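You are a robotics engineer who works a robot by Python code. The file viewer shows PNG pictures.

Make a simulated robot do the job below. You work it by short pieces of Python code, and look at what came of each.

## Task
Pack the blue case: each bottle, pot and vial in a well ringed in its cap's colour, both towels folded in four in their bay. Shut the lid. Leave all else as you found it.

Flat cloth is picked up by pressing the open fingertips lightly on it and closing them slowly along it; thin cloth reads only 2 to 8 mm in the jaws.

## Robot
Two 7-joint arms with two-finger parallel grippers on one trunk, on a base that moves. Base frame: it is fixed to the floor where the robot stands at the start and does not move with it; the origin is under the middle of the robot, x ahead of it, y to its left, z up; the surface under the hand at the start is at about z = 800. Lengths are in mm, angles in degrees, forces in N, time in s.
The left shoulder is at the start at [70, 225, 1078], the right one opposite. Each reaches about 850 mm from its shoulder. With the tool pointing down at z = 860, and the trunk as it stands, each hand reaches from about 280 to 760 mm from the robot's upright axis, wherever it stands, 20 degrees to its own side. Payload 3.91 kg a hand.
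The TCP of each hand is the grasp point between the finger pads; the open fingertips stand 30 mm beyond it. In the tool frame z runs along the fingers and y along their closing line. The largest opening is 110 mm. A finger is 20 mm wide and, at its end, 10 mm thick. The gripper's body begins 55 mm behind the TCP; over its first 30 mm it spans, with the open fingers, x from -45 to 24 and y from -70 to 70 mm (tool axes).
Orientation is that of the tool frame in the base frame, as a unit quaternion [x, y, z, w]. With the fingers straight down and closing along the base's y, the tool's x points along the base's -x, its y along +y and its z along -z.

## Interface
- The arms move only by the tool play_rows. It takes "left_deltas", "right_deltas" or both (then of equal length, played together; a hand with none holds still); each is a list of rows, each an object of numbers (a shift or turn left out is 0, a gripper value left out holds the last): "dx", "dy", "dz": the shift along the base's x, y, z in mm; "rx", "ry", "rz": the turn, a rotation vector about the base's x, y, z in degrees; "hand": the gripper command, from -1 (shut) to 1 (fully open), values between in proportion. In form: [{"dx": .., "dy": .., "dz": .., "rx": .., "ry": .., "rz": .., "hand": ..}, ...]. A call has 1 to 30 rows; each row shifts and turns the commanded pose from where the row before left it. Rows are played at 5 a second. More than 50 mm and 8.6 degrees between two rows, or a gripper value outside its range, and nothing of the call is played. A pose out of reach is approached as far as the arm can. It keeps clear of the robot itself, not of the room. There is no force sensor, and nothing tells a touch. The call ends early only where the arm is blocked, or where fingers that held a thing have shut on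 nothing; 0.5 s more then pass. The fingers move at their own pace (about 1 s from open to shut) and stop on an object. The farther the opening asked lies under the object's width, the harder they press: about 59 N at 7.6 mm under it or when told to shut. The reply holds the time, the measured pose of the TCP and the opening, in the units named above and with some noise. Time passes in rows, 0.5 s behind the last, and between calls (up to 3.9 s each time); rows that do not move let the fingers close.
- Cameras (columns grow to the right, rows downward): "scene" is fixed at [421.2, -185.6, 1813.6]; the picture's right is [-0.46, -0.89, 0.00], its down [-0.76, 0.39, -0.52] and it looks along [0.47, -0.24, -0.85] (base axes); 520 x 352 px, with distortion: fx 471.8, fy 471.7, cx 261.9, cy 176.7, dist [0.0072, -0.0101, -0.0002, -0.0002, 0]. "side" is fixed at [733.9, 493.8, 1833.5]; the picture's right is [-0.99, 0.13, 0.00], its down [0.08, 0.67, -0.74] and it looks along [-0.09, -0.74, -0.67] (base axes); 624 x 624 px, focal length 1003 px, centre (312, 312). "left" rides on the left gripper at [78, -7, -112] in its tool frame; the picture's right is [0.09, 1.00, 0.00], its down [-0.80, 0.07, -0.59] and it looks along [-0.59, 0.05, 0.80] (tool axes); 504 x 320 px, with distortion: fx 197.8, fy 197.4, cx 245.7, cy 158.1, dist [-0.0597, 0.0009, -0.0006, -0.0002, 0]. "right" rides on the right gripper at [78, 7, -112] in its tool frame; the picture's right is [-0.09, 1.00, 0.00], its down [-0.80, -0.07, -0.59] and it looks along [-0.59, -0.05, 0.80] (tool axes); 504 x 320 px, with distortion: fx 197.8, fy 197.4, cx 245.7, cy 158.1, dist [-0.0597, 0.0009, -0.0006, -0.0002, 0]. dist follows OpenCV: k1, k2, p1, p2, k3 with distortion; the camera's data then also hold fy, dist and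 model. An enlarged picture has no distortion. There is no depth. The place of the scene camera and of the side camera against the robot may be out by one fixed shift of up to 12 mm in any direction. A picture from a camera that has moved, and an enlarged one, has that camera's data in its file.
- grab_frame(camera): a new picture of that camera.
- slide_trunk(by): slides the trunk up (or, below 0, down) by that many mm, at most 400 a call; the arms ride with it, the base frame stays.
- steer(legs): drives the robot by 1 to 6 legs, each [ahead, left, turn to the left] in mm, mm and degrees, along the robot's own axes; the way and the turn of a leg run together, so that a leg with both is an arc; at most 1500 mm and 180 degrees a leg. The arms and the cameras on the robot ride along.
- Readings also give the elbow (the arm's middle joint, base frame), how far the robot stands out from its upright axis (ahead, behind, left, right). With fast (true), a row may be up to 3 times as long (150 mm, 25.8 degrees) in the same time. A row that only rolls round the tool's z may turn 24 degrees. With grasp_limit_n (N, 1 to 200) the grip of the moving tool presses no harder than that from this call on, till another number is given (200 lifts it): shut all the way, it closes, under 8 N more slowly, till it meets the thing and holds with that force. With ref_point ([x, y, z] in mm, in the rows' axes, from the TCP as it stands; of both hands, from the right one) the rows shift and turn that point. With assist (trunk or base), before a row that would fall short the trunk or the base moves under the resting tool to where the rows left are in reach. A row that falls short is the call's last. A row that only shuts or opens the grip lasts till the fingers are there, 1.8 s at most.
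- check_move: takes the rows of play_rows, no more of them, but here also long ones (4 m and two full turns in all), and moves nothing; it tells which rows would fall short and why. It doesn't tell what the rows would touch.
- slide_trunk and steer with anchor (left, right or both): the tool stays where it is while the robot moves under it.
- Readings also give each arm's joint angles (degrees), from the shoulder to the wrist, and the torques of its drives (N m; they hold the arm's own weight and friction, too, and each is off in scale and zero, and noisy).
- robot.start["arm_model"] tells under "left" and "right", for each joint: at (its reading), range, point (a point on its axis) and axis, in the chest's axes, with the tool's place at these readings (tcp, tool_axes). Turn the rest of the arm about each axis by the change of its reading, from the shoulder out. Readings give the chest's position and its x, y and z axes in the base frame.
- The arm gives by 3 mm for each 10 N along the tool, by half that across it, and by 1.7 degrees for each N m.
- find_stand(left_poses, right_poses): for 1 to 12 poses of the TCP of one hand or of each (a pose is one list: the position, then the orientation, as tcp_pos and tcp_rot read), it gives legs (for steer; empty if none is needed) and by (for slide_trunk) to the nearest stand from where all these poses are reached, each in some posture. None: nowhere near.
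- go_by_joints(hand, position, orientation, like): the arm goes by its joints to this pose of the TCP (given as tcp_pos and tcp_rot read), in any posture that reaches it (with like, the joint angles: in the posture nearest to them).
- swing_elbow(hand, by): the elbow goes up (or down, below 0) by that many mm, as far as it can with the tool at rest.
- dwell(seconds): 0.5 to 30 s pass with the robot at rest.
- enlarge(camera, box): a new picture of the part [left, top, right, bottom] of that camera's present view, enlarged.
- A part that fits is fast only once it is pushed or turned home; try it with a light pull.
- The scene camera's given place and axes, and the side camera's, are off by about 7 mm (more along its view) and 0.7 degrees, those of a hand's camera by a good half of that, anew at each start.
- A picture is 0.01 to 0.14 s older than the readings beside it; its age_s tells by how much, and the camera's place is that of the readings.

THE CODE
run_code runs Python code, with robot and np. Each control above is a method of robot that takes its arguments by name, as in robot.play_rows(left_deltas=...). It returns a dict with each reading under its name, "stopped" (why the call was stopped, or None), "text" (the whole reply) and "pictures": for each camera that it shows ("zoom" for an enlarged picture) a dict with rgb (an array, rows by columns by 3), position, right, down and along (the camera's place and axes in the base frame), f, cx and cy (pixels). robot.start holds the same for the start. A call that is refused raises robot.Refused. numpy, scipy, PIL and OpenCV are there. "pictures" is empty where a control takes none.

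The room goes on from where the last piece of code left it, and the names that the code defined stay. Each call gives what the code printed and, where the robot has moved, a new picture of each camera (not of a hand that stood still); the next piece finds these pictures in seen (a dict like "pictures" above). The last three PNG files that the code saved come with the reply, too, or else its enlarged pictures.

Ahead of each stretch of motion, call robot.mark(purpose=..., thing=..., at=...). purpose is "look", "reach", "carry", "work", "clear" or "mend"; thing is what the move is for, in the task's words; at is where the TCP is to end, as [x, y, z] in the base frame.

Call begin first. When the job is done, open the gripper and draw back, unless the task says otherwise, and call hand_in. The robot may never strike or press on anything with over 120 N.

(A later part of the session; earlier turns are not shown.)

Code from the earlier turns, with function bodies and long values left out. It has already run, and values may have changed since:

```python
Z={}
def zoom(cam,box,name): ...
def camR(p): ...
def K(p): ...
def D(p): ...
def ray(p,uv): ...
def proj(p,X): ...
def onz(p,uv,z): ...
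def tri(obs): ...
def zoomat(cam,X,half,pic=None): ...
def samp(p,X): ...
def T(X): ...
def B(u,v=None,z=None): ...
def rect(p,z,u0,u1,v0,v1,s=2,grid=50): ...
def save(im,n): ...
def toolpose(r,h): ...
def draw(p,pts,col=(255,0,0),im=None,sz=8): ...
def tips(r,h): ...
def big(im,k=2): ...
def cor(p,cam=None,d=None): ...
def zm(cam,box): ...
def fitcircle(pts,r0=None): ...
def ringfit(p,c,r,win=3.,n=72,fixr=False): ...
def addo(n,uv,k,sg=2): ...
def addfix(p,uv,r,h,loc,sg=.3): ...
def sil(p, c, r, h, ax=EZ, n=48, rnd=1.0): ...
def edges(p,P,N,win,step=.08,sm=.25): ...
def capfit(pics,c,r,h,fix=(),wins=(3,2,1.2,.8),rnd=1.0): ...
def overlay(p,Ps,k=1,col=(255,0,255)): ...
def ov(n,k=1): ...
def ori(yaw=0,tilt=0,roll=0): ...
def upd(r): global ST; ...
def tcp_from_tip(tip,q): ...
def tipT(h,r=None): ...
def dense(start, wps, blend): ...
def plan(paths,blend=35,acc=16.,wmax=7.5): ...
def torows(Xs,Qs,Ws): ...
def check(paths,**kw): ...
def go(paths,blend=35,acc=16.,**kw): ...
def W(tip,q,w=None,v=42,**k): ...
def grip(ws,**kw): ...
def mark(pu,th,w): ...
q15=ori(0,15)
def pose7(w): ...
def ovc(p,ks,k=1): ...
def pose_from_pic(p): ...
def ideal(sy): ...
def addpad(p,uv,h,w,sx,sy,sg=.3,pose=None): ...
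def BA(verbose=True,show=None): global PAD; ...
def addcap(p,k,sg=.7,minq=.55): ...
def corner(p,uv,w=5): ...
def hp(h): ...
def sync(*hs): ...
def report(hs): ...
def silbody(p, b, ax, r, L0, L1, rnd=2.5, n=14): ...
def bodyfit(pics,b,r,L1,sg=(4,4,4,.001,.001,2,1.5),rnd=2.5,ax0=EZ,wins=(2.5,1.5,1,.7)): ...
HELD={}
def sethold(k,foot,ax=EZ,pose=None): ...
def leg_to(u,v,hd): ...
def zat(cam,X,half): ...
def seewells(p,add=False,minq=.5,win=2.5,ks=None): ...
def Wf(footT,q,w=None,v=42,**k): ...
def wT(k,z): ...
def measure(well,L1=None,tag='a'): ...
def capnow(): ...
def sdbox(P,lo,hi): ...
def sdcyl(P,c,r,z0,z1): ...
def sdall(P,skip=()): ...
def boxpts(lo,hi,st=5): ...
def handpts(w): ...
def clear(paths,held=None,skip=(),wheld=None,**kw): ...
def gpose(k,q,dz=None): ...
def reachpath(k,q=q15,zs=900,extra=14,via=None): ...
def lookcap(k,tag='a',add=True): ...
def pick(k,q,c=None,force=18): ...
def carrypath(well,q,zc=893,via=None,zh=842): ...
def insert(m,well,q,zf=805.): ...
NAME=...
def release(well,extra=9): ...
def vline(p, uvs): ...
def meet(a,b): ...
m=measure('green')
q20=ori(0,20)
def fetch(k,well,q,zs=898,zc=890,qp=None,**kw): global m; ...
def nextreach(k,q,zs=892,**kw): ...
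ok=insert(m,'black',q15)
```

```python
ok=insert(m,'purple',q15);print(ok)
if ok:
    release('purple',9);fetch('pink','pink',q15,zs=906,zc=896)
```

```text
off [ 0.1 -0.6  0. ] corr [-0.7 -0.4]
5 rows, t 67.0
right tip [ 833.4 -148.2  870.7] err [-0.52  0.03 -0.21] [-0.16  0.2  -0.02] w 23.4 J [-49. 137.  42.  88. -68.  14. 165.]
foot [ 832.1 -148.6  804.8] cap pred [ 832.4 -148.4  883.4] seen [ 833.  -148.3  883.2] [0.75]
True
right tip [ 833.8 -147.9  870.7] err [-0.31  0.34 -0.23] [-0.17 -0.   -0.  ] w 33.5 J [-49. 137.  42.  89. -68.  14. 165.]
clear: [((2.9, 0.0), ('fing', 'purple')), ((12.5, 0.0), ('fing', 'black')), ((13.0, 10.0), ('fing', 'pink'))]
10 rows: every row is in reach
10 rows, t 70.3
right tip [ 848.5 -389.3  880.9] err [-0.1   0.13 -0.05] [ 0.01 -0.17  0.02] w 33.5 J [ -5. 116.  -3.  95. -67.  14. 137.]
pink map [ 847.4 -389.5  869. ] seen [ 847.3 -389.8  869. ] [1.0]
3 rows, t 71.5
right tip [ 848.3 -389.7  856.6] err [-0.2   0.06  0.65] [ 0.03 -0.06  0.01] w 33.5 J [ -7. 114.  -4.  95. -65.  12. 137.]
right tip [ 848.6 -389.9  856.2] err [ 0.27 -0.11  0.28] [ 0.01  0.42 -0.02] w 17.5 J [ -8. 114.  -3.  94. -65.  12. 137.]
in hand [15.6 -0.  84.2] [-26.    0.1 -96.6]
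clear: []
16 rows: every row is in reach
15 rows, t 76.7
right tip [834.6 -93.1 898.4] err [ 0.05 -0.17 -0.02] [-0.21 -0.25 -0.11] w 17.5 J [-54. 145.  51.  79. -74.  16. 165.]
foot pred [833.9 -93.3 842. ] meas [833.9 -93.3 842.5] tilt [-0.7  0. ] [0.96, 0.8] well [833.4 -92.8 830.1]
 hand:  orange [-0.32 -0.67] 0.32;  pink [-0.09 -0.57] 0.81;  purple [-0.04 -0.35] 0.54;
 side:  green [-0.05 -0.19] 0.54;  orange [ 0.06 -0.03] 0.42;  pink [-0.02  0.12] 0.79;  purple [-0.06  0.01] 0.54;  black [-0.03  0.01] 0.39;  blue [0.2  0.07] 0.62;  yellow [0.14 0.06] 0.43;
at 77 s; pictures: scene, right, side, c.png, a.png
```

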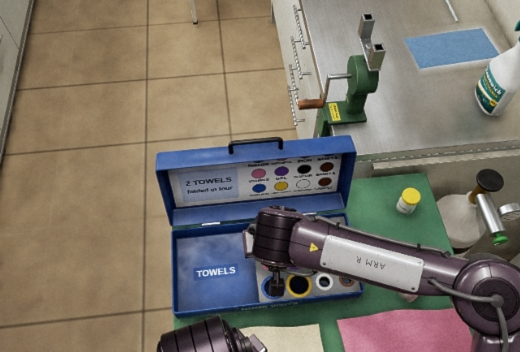

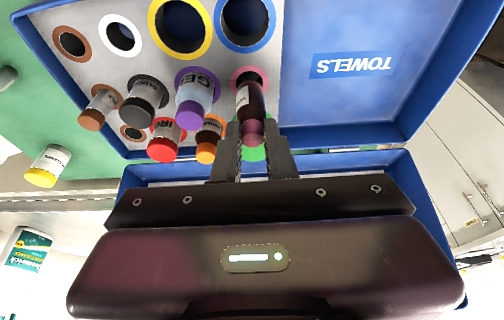

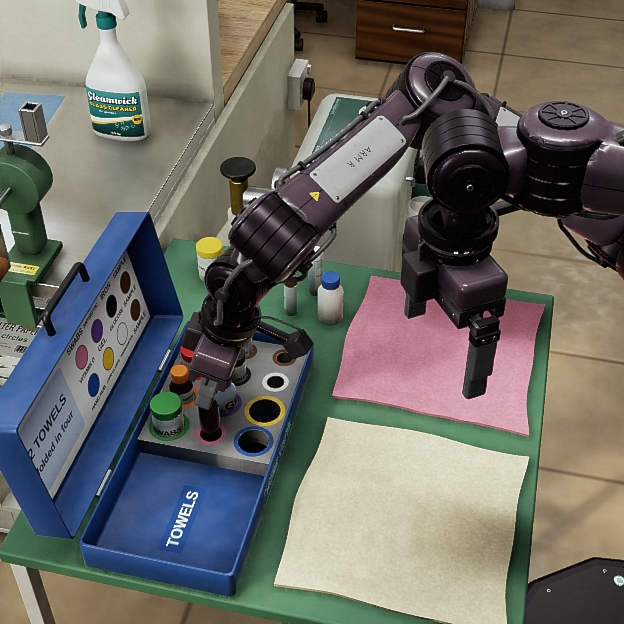

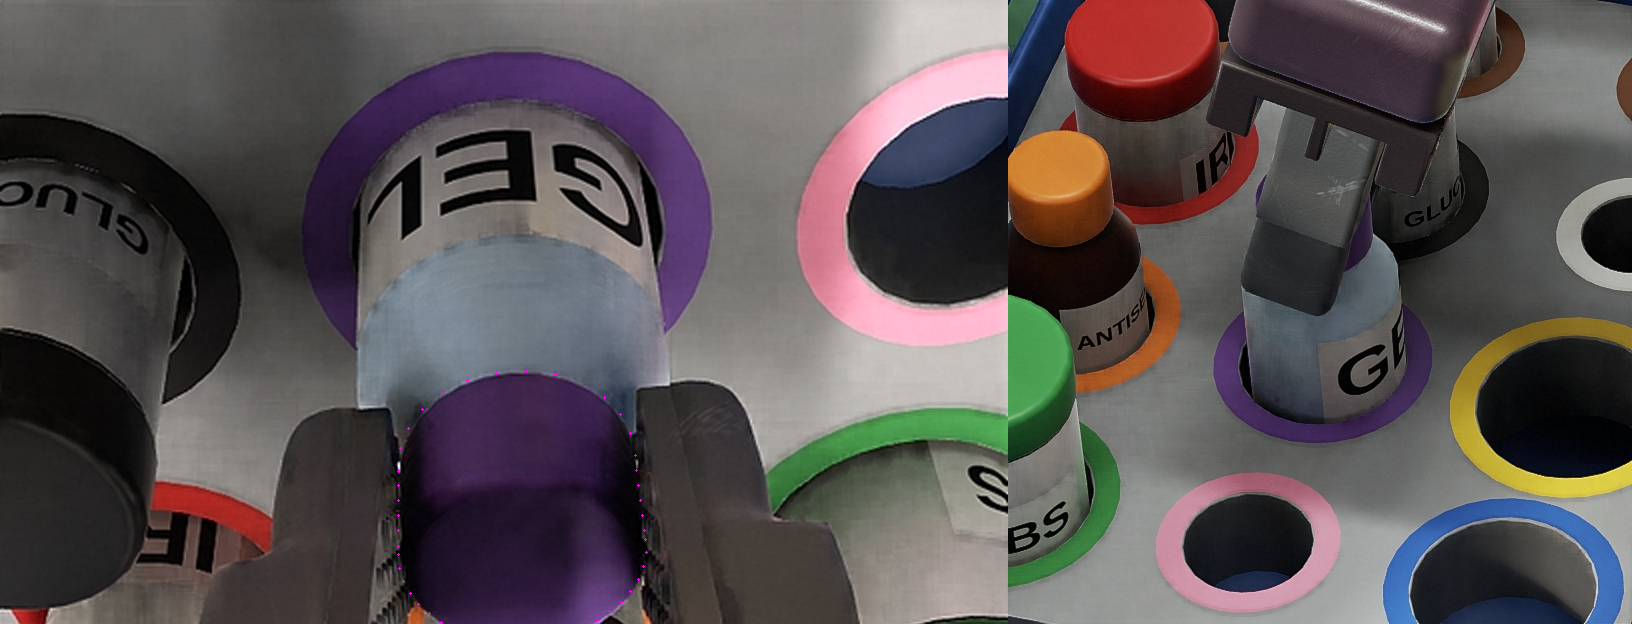

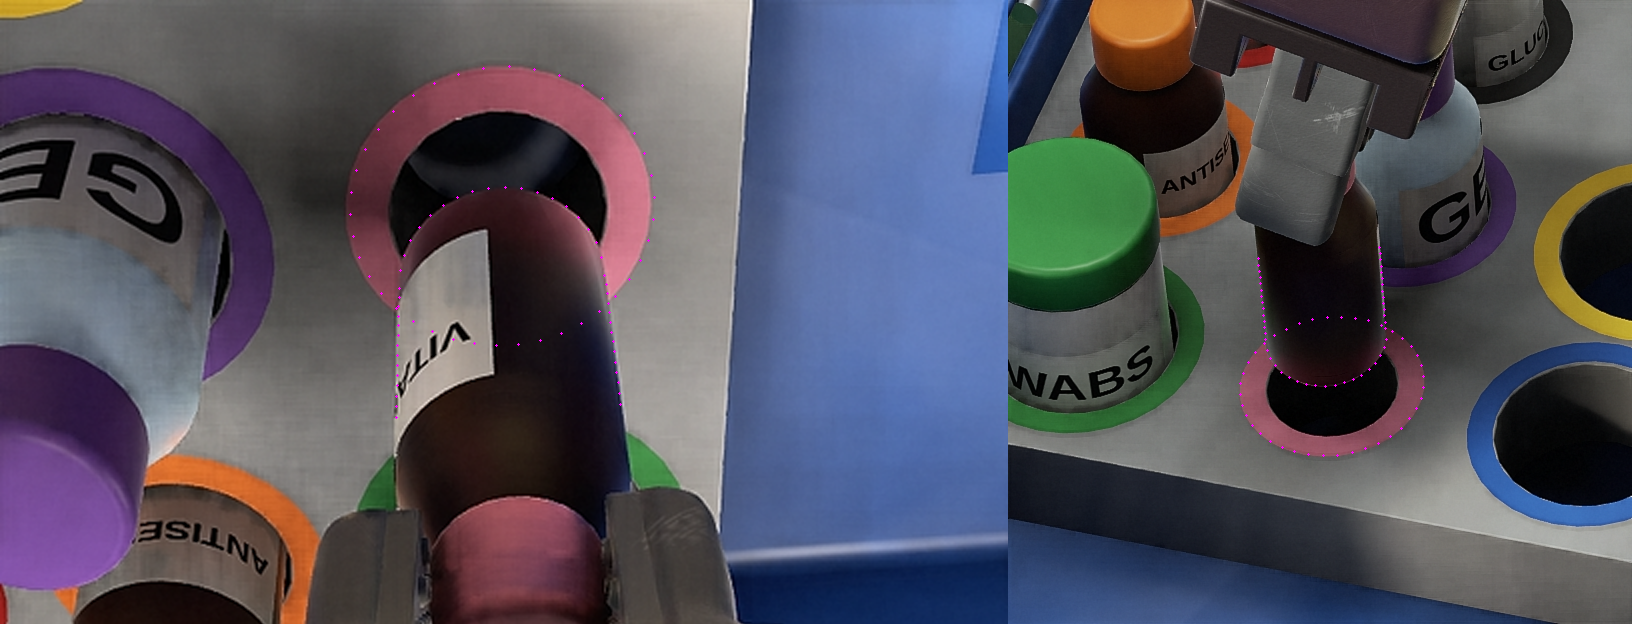

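```python
ok=insert(m,'pink',q15);print(ok)
if ok:
    release('pink',9);fetch('yellow','yellow',q15,zs=904,zc=896)
```

```text
off [-0.1 -0.6  0. ] corr [-0.6 -0. ]
5 rows, t 78.1
right tip [834.1 -92.7 861.9] err [-0.45  0.45  0.45] [-0.02  0.   -0.08] w 17.5 J [-58. 144.  50.  80. -71.  14. 166.]
foot [832.9 -92.9 805.4] cap pred [832.9 -92.9 874.2] seen [833.8 -92.7 873.5] [0.9]
True
right tip [834.4 -92.7 861.6] err [-0.11  0.46  0.23] [ 0.01  0.07 -0.08] w 27.4 J [-58. 144.  50.  80. -71.  14. 166.]
clear: [((4.4, 0.0), ('fing', 'pink')), ((12.5, 14.0), ('fing', 'yellow')), ((13.8, 0.0), ('fing', 'purple'))]
14 rows: every row is in reach
14 rows, t 82.3
right tip [ 941.8 -435.2  874.9] err [-0.   -0.79  0.11] [0.26 0.23 0.04] w 54.4 J [-37. 118.  19.  62. -66.  23. 120.]
yellow map [ 940.5 -434.6  862.9] seen [ 940.1 -435.   862.9] [1.0]
3 rows, t 83.3
right tip [ 941.4 -434.7  847. ] err [-0.23  0.18  0.13] [ 0.2  -0.22  0.07] w 54.4 J [-39. 116.  20.  64. -63.  20. 122.]
right tip [ 941.2 -434.8  847.1] err [-0.45  0.24  0.17] [-0.04 -0.22  0.12] w 39.8 J [-40. 116.  19.  64. -63.  20. 122.]
in hand [13.6 -0.1 74.8] [-26.3   0.3 -96.5]
clear: [((11.0, 14.2), ('held', 'wall'))]
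17 rows: every row is in reach
15 rows, t 88.2
right tip [ 776.  -147.   888.4] err [-0.38  0.29 -0.4 ] [ 0.02 -0.11  0.05] w 39.8 J [-44. 133.  44. 102. -73.  12. 173.]
foot pred [ 774.8 -147.   841.6] meas [ 775.2 -147.   841.8] tilt [-0.2  0.4] [0.96, 0.98] well [ 775.  -147.3  830.1]
 hand:  pink [-0.09 -0.46] 0.38;  black [-0.19 -0.34] 0.43;  blue [ 0.14 -0.63] 0.5;  yellow [-0.05 -0.45] 0.69;  white [ 0.05 -0.31] 0.64;
 side:  pink [-0.18  0.  ] 0.38;  purple [-0.05  0.02] 0.47;  black [0.07 0.04] 0.42;  blue [ 0.12 -0.03] 0.69;  yellow [0.   0.13] 0.81;  white [ 0.01 -0.12] 0.49;  b3 [-0.09  0.03] 0.54;
at 88 s; pictures: scene, right, side, c.png, a.png
```

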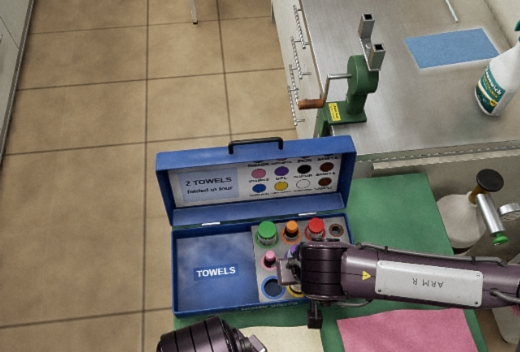

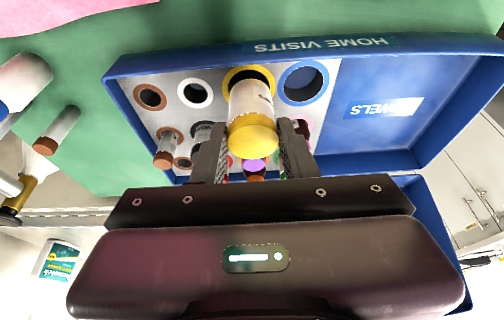

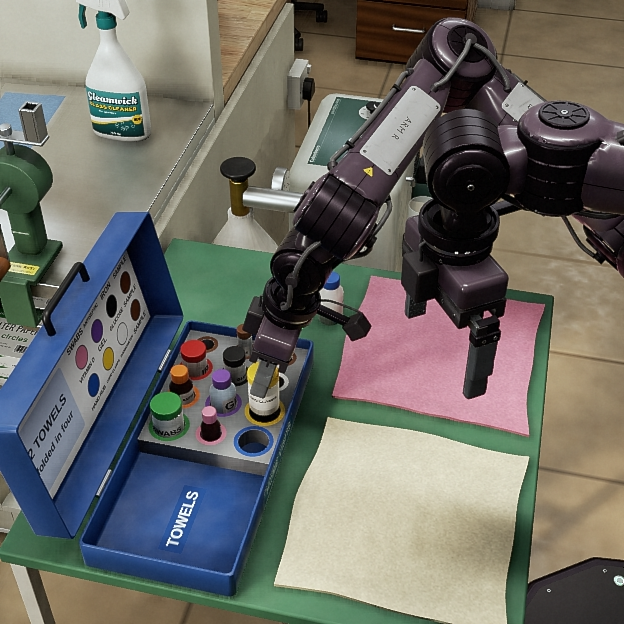

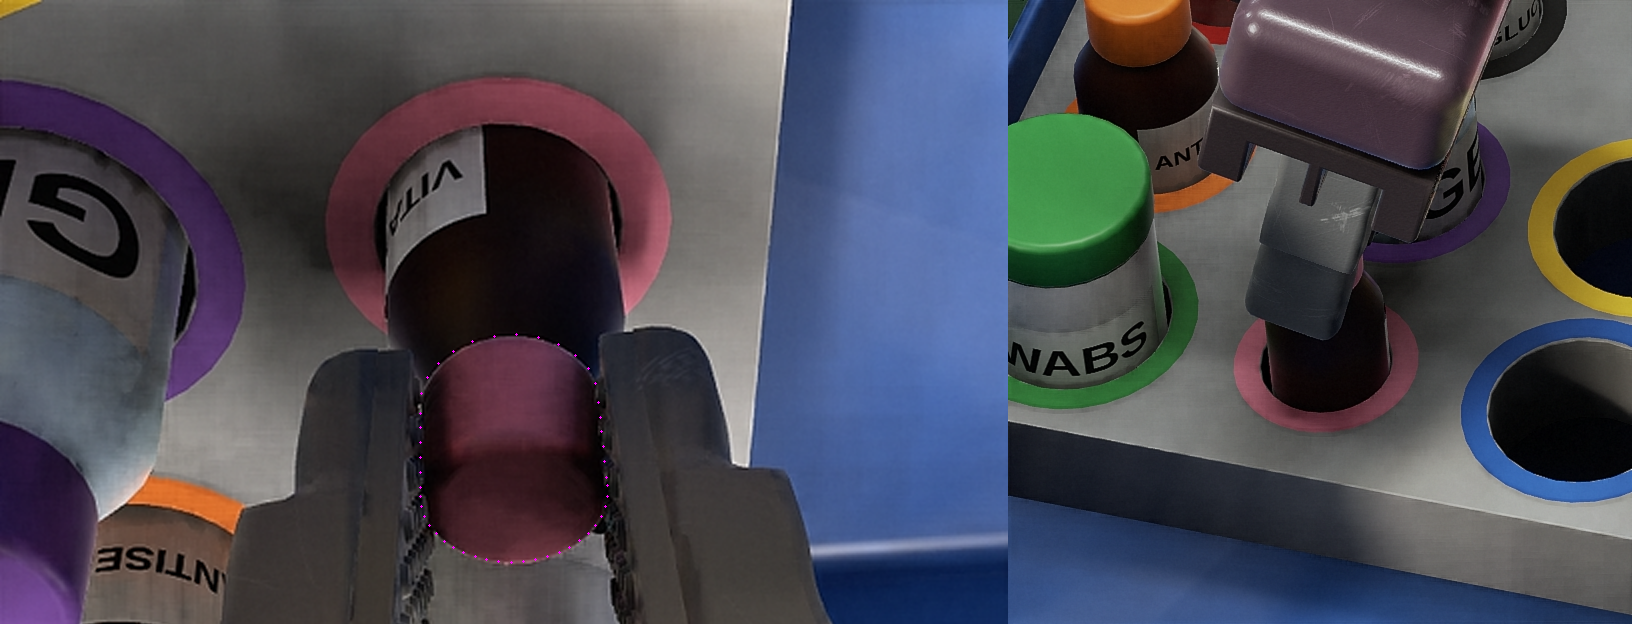

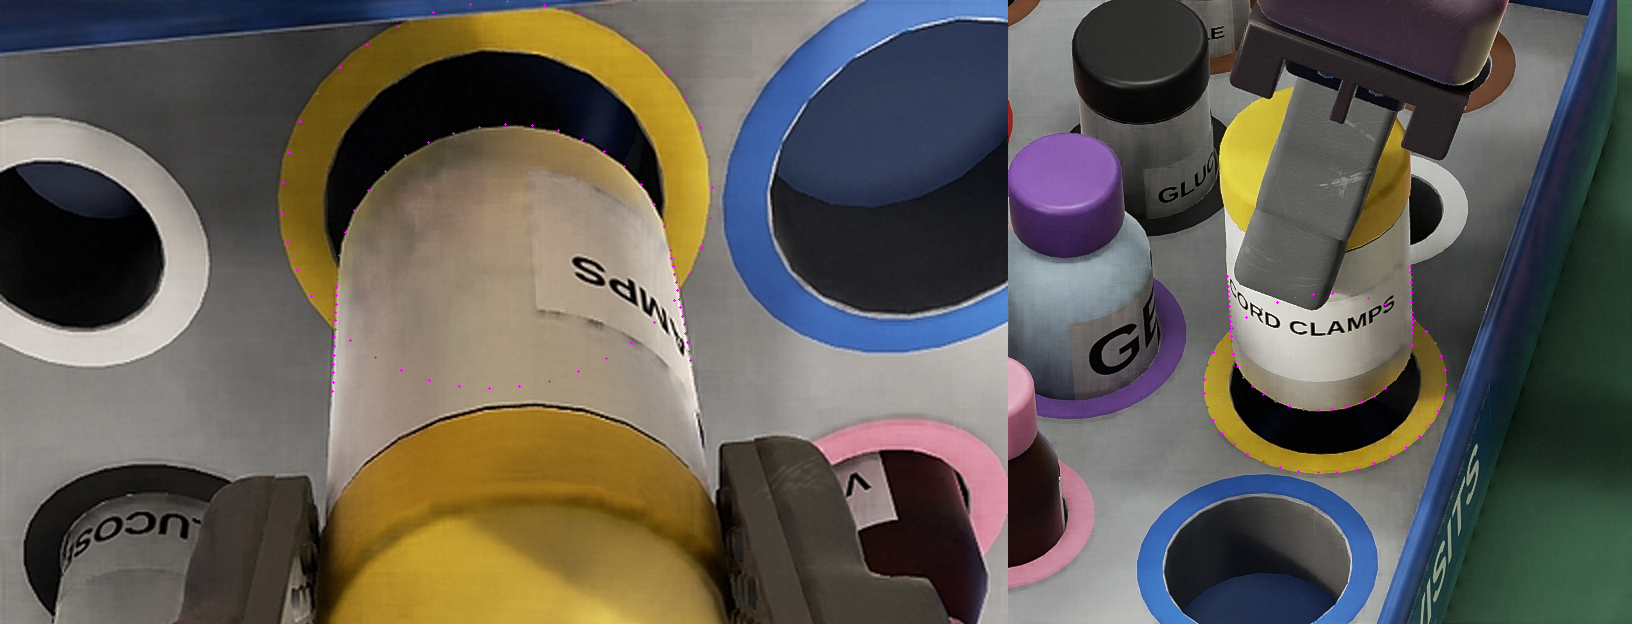

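```python
ok=insert(m,'yellow',ori(3,15));print(ok)
if ok:
    release('yellow',9);fetch('brown1','b3',q15,zs=900,zc=868,qp=ori(3,15))
```

```text
off [-0.  -0.5  0. ] corr [-0.2 -0.7]
6 rows, t 89.7
right tip [ 776.5 -147.8  852.3] err [0.54 0.21 0.48] [-0.29 -0.01 -0.16] w 39.8 J [-47. 132.  42. 103. -68.   9. 171.]
foot [ 775.5 -147.9  805.5] cap pred [ 775.5 -147.6  868.1] seen [ 775.3 -148.2  868.2] [0.73]
True
right tip [ 775.5 -148.4  852.3] err [-0.4  -0.49  0.51] [ 0.08  0.08 -0.16] w 50.8 J [-47. 132.  42. 103. -68.   9. 171.]
clear: [((3.4, 1.0), ('fing', 'yellow')), ((12.8, 10.0), ('fing', 'brown1'))]
10 rows: every row is in reach
10 rows, t 93.0
right tip [ 799.2 -378.   883. ] err [1.04 0.54 0.07] [ 0.03  0.16 -0.01] w 35.6 J [  8. 118. -13. 107. -67.  13. 144.]
brown1 map [ 796.5 -378.6  871. ] seen [ 796.3 -378.9  871. ] [1.0]
3 rows, t 94.2
right tip [ 797.7 -378.7  852.2] err [-0.43  0.23  0.24] [-0.07 -0.25 -0.08] w 35.6 J [  8. 115. -16. 108. -65.   9. 144.]
right tip [ 797.7 -378.7  851.8] err [-0.41  0.31 -0.24] [-0.1  -0.32 -0.12] w 19.8 J [  8. 115. -16. 108. -65.   9. 144.]
in hand [15.  -0.  79.8] [-26.3  -0.1 -96.5]
clear: [((13.8, 9.0), ('held', 'wall'))]
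10 rows: every row is in reach
9 rows, t 98.2
right tip [ 775.7 -250.9  894.4] err [0.33 0.03 0.4 ] [0.11 0.27 0.12] w 19.8 J [-16. 127.  14. 112. -64.  16. 162.]
foot pred [ 774.1 -251.   842.4] meas [ 774.5 -250.9  841.2] tilt [ 0.4 -0.4] [1.0, 1.0] well [ 774.1 -251.2  830.1]
 hand:  black [-0.06 -0.45] 0.64;  b2 [-0.22  1.35] 0.43;  white [ 0.14 -0.52] 0.83;  b3 [ 0.01 -0.45] 0.88;
 side:  black [-0.03 -0.01] 0.42;  b2 [-0.14  0.05] 0.58;  white [ 0.08 -0.03] 0.76;  b3 [0.04 0.1 ] 0.86;
at 98 s; pictures: scene, right, side, c.png, a.png
```

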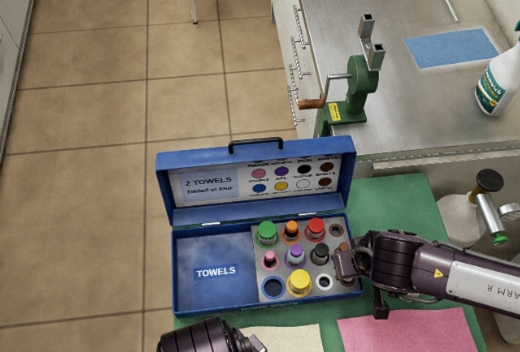

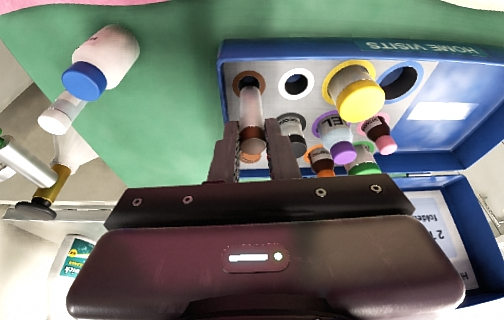

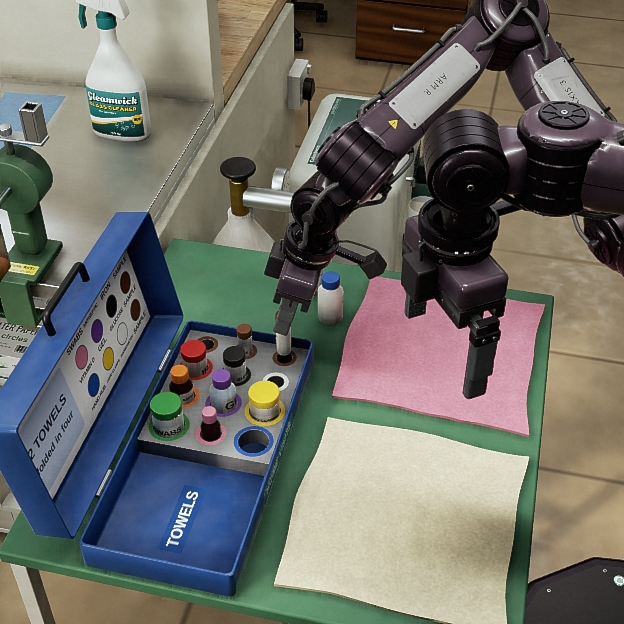

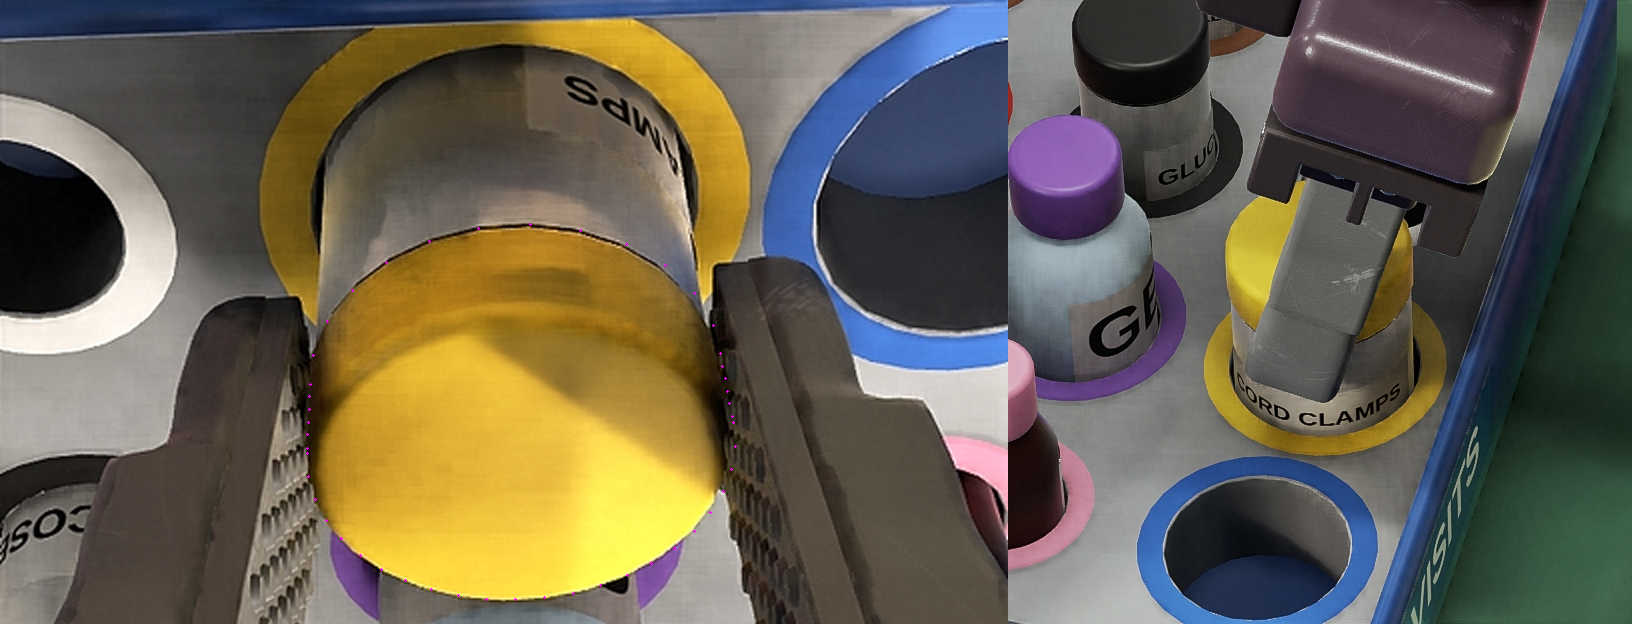

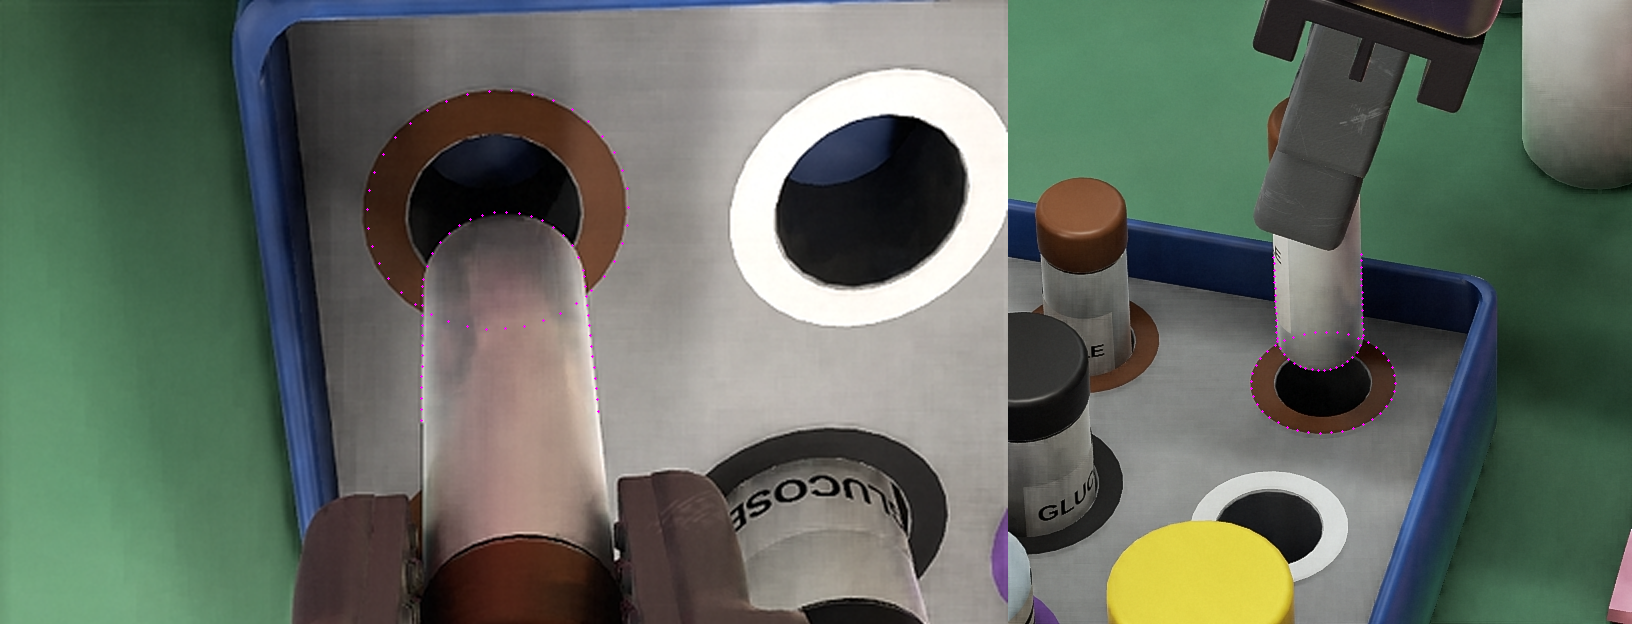

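```python
ok=insert(m,'b3',ori(3,15),805.3);print(ok)
if ok:
    release('b3',9);fetch('blue','blue',ori(3,15),zs=902,zc=889,qp=ori(20,15))
```

```text
off [ 0.  -0.4  0. ] corr [-0.4 -0.8]
5 rows, t 99.5
right tip [ 775.4 -251.8  857.4] err [ 0.39 -0.23  0.08] [-0.23  0.02  0.11] w 19.8 J [-21. 126.  13. 113. -61.  11. 164.]
foot [ 774.5 -252.2  805.4] cap pred [ 774.5 -251.9  876.1] seen [ 774.  -251.8  876.8] [0.85]
True
right tip [ 774.6 -251.6  857.2] err [-0.32 -0.1  -0.09] [-0.21  0.11  0.12] w 29.9 J [-21. 126.  13. 113. -61.  11. 164.]
clear: [((4.1, 1.5), ('fing', 'brown1')), ((7.8, 0.0), ('fing', 'wall')), ((12.8, 8.0), ('fing', 'blue'))]
8 rows: every row is in reach
8 rows, t 102.2
right tip [ 737.3 -380.5  892.1] err [ 0.26 -0.26 -0.6 ] [ 0.07 -0.23 -0.17] w 40.9 J [ 27. 122. -27. 122. -67.  14. 146.]
blue map [ 735.8 -380.3  880.7] seen [ 735.9 -380.5  880.7] [1.0]
3 rows, t 103.1
right tip [ 737.4 -380.7  867.7] err [ 0.26 -0.3   0.08] [ 0.01 -0.12  0.25] w 40.9 J [ 26. 121. -30. 122. -65.  10. 145.]
right tip [ 737.5 -380.6  867.7] err [ 0.49 -0.21  0.13] [0.04 0.29 0.27] w 26.3 J [ 26. 120. -30. 122. -65.  11. 145.]
in hand [19.   0.1 94.8] [-26.1   0.  -96.5]
clear: [((12.4, 14.0), ('held', 'wall')), ((15.4, 14.0), ('held', 'yellow'))]
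15 rows: every row is in reach
14 rows, t 107.9
right tip [776.8 -91.5 909.4] err [-0.12  0.44 -0.12] [-0.12 -0.13 -0.35] w 26.3 J [-44. 140.  46.  96. -69.  18. 156.]
foot pred [775.5 -92.1 841.9] meas [776.4 -91.8 841.7] tilt [-0.8 -0.3] [0.93, 1.0] well [775.4 -92.3 830.1]
 hand:  pink [-0.18 -0.51] 0.43;  purple [-0.03 -0.17] 0.38;  blue [ 0.06 -0.36] 0.78;  yellow [-0.46 -0.22] 0.31;
 side:  pink [-0.14  0.05] 0.57;  purple [0.11 0.1 ] 0.51;  blue [0.06 0.14] 0.82;  yellow [-0.11  0.06] 0.58;
at 108 s; pictures: scene, right, side, c.png, a.png
```

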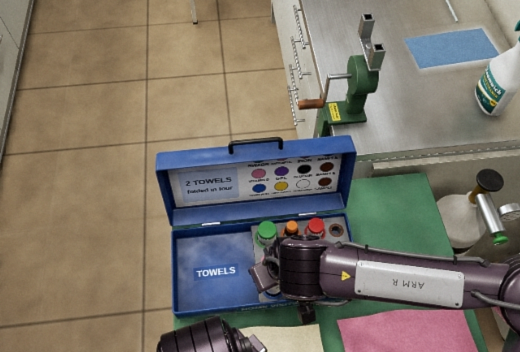

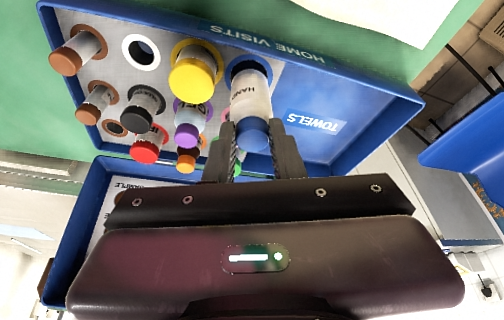

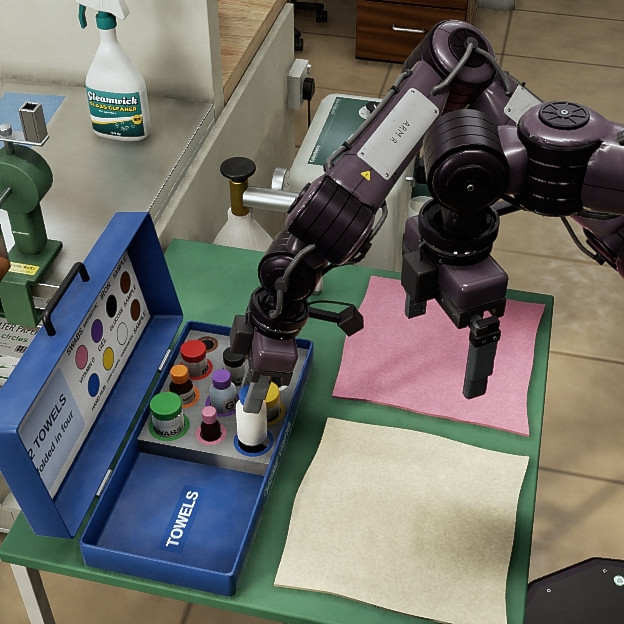

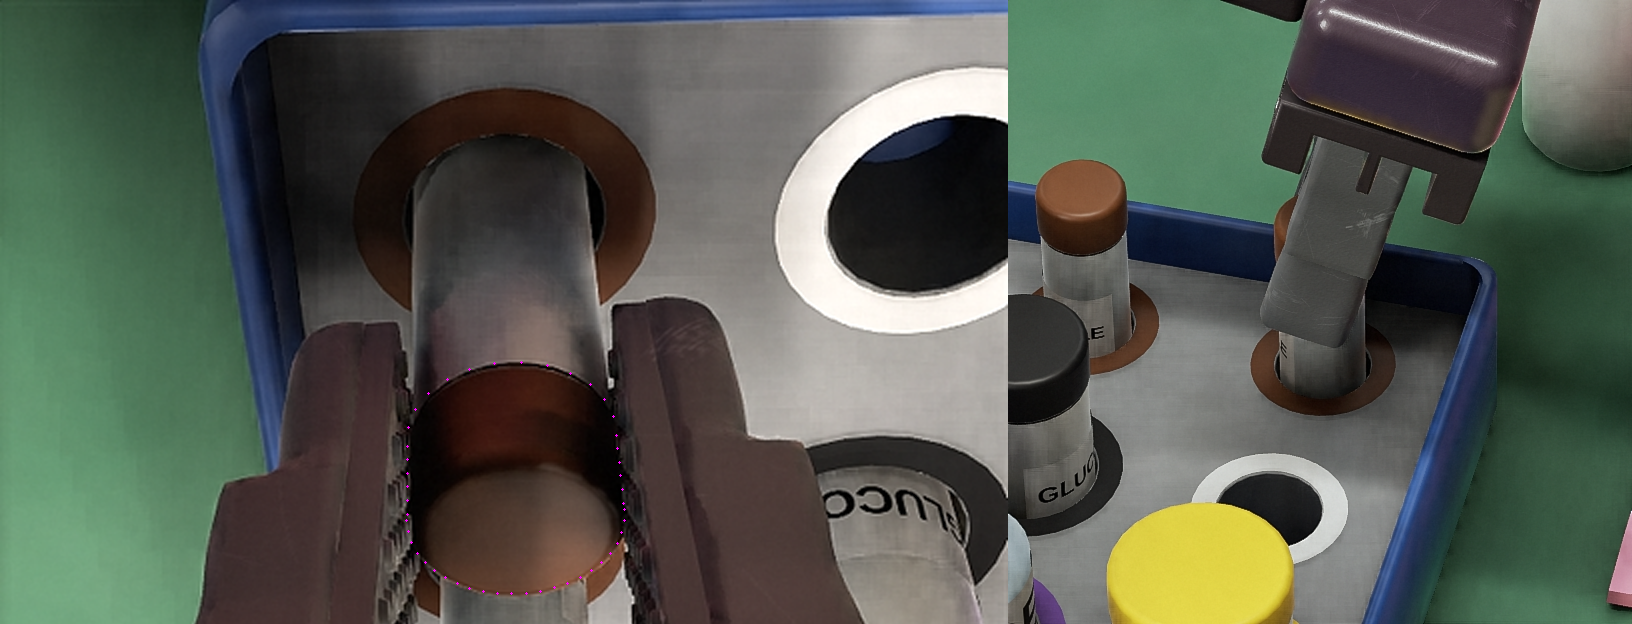

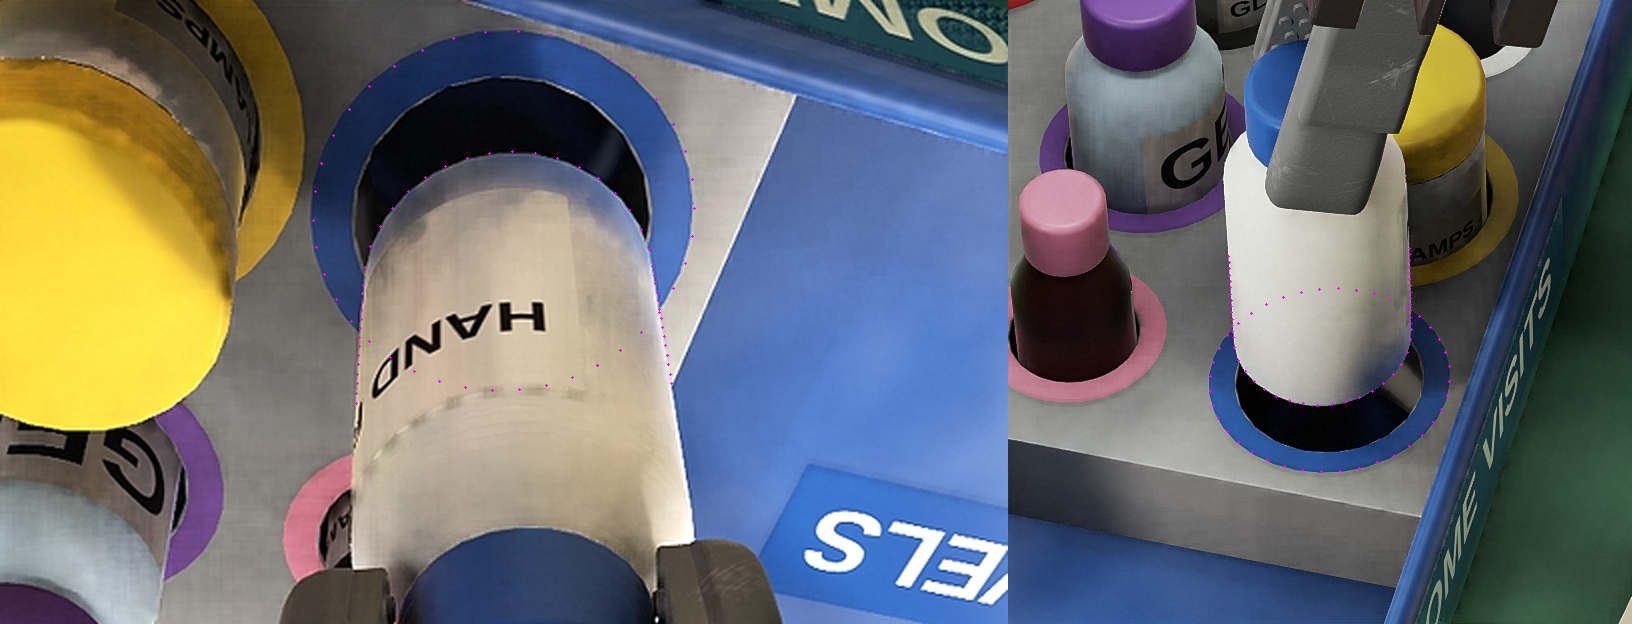

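```python
ok=insert(m,'blue',ori(20,15));print(ok)
if ok:
    release('blue',9);fetch('white','white',ori(5,15),zs=907,zc=889,qp=ori(8,15))
```

```text
off [ 0.  -0.4  0. ] corr [-1.  -0.8]
5 rows, t 109.4
right tip [775.8 -92.5 872.8] err [-0.72 -0.39  0.18] [ 0.14 -0.43  0.14] w 26.3 J [-48. 139.  45.  98. -65.  14. 157.]
foot [775.4 -92.8 805.2] cap pred [774.8 -93.  885.7] seen [774.8 -92.9 886.4] [0.6]
True
right tip [776.1 -92.3 872.9] err [-0.45 -0.21  0.27] [ 0.16 -0.36  0.15] w 36.2 J [-48. 139.  45.  98. -65.  14. 157.]
clear: [((2.8, 0.0), ('fing', 'blue')), ((5.8, 0.0), ('fing', 'yellow')), ((12.8, 12.0), ('fing', 'white'))]
12 rows: every row is in reach
12 rows, t 112.9
right tip [ 772.1 -433.7  894. ] err [ 0.03 -0.42 -0.53] [0.15 0.39 0.46] w 36.2 J [ 27. 124. -34. 111. -64.  17. 132.]
white map [ 770.6 -433.6  882.5] seen [ 770.8 -433.6  882.5] [0.94]
3 rows, t 113.9
right tip [ 772.7 -433.4  863.4] err [ 0.11  0.02 -0.17] [ 0.1  -0.03 -0.03] w 36.2 J [ 28. 121. -38. 112. -61.  13. 133.]
right tip [ 772.5 -433.4  863.6] err [-0.11  0.13  0.09] [ 0.11 -0.   -0.58] w 21.8 J [ 27. 121. -38. 112. -61.  13. 133.]
in hand [18.2 -0.1 90.5] [-25.9   0.2 -96.6]
clear: []
14 rows: every row is in reach
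13 rows, t 118.9
right tip [ 775.9 -202.2  905.6] err [-0.55 -0.14  0.41] [-0.16 -0.18  0.33] w 21.8 J [-24. 131.  24. 109. -64.  18. 162.]
foot pred [ 774.2 -202.6  842.4] meas [ 773.9 -202.7  842.2] tilt [-0.8  0.4] [1.0, 1.0] well [ 774.5 -202.2  830.1]
 hand:  purple [-0.4  -0.26] 0.43;  black [-0.71  0.12] 0.31;  b2 [-0.01 -0.29] 0.68;  yellow [ 0.1  -0.55] 0.6;  white [ 0.13 -0.42] 0.82;  b3 [-0.07 -0.25] 0.79;
 side:  purple [-0.06  0.06] 0.43;  black [-0.04  0.01] 0.47;  b2 [-0.1   0.04] 0.57;  yellow [-0.03 -0.21] 0.38;  white [0.11 0.01] 0.61;  b3 [-0.08 -0.02] 0.56;
at 119 s; pictures: scene, right, side, c.png, a.png
```

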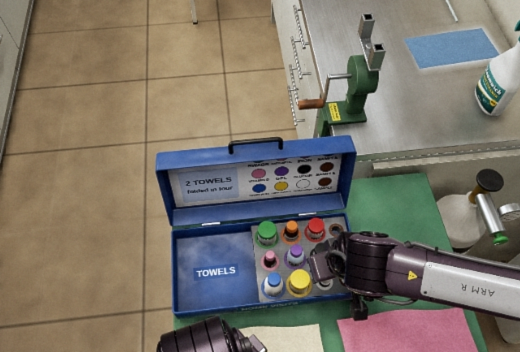

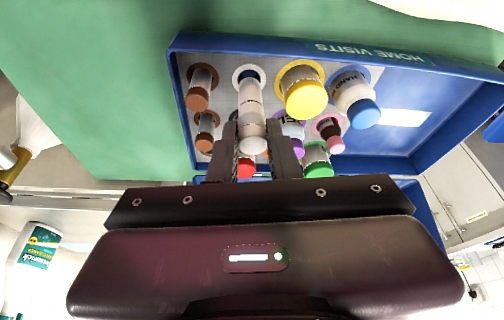

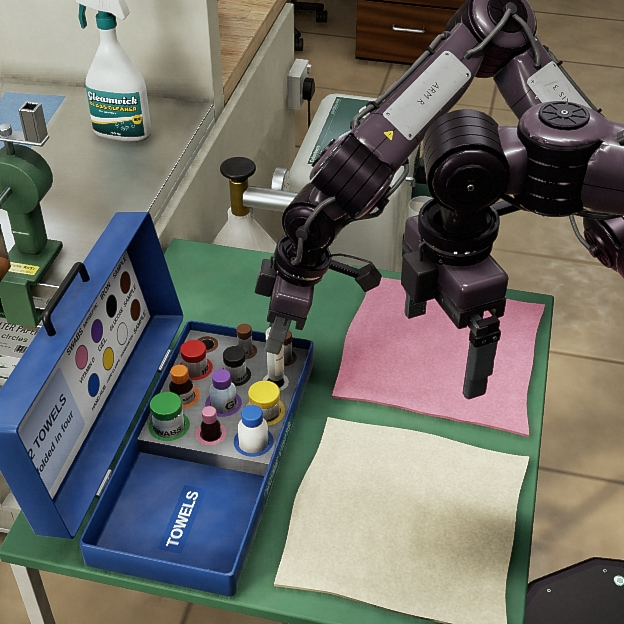

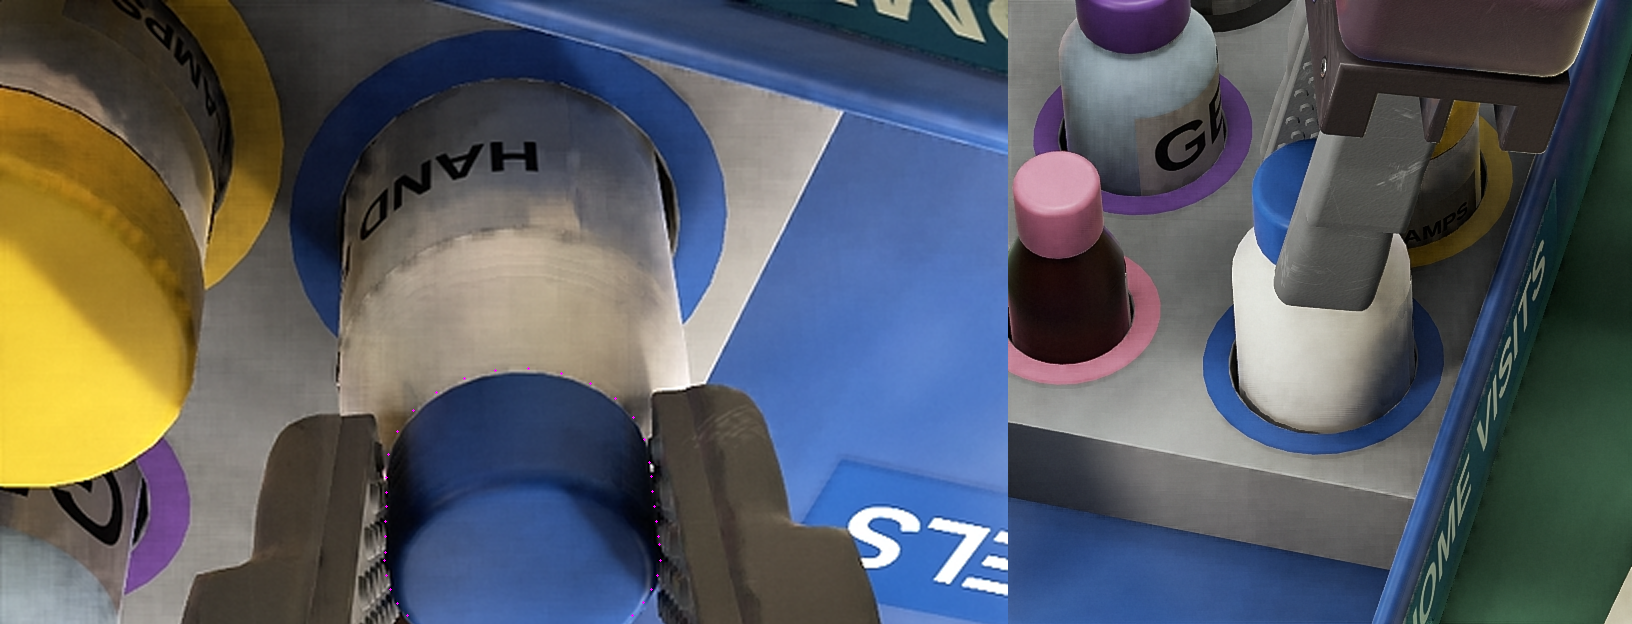

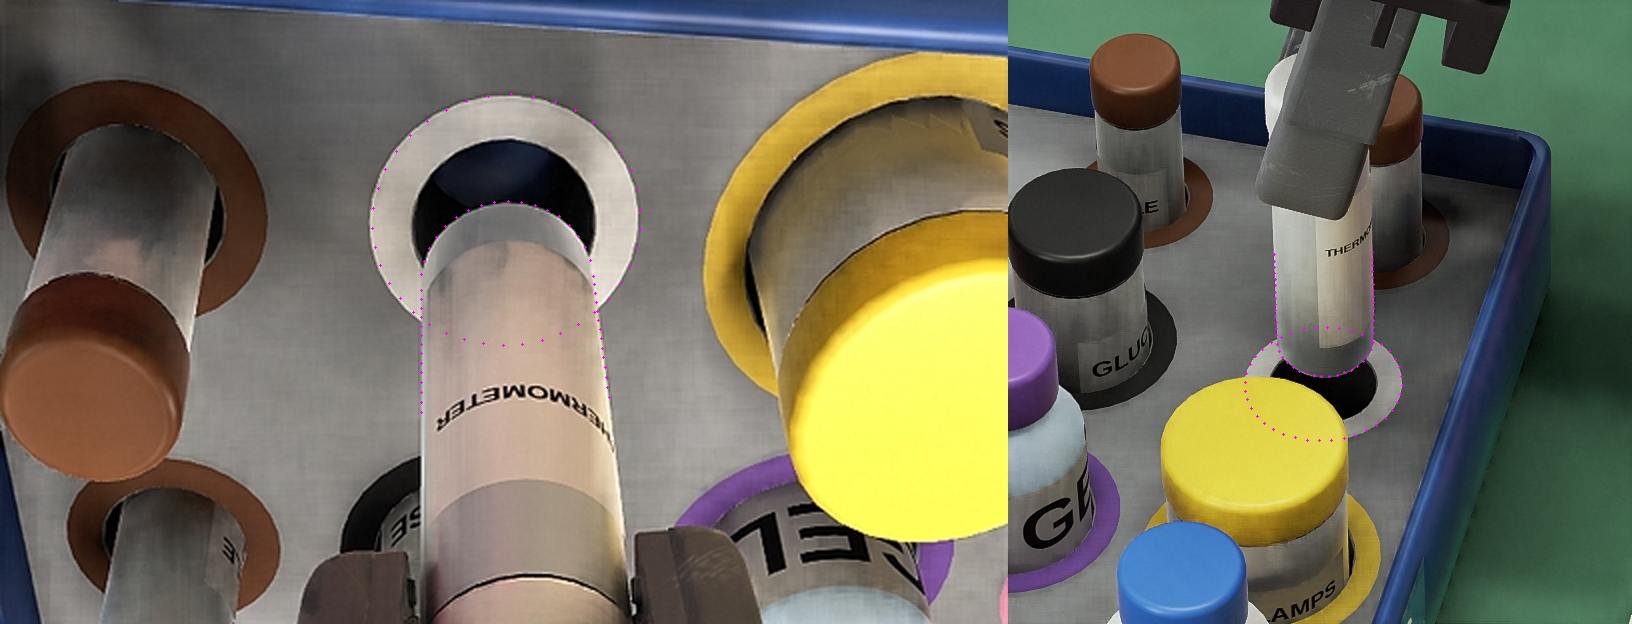

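```python
ok=insert(m,'white',ori(8,15));print(ok)
if ok: release('white',9)
Z['bl']=zm('side',[0,380,160,624]);Z['tw']=zm('side',[260,260,624,624]);Z['tw2']=zm('side',[265,520,369,624])
save(np.hstack([Z['bl']['rgb'],Z['tw2']['rgb']]),'a')
save(np.hstack([rect(cor(Z['sd_tow']),804,400,760,-520,140,1.6)]),'b')
```

```text
off [ 0.1 -0.4  0. ] corr [0.6 0.1]
5 rows, t 120.3
right tip [ 777.8 -202.4  867.7] err [ 0.64  0.2  -0.44] [-0.23  0.04 -0.17] w 21.8 J [-29. 130.  23. 109. -61.  14. 163.]
foot [ 775.1 -202.9  804.6] cap pred [ 775.2 -202.5  886.9] seen [ 773.7 -202.8  890. ] [0.42]
False
at 120 s; pictures: scene, right, side, c.png, a.png, b.png
```

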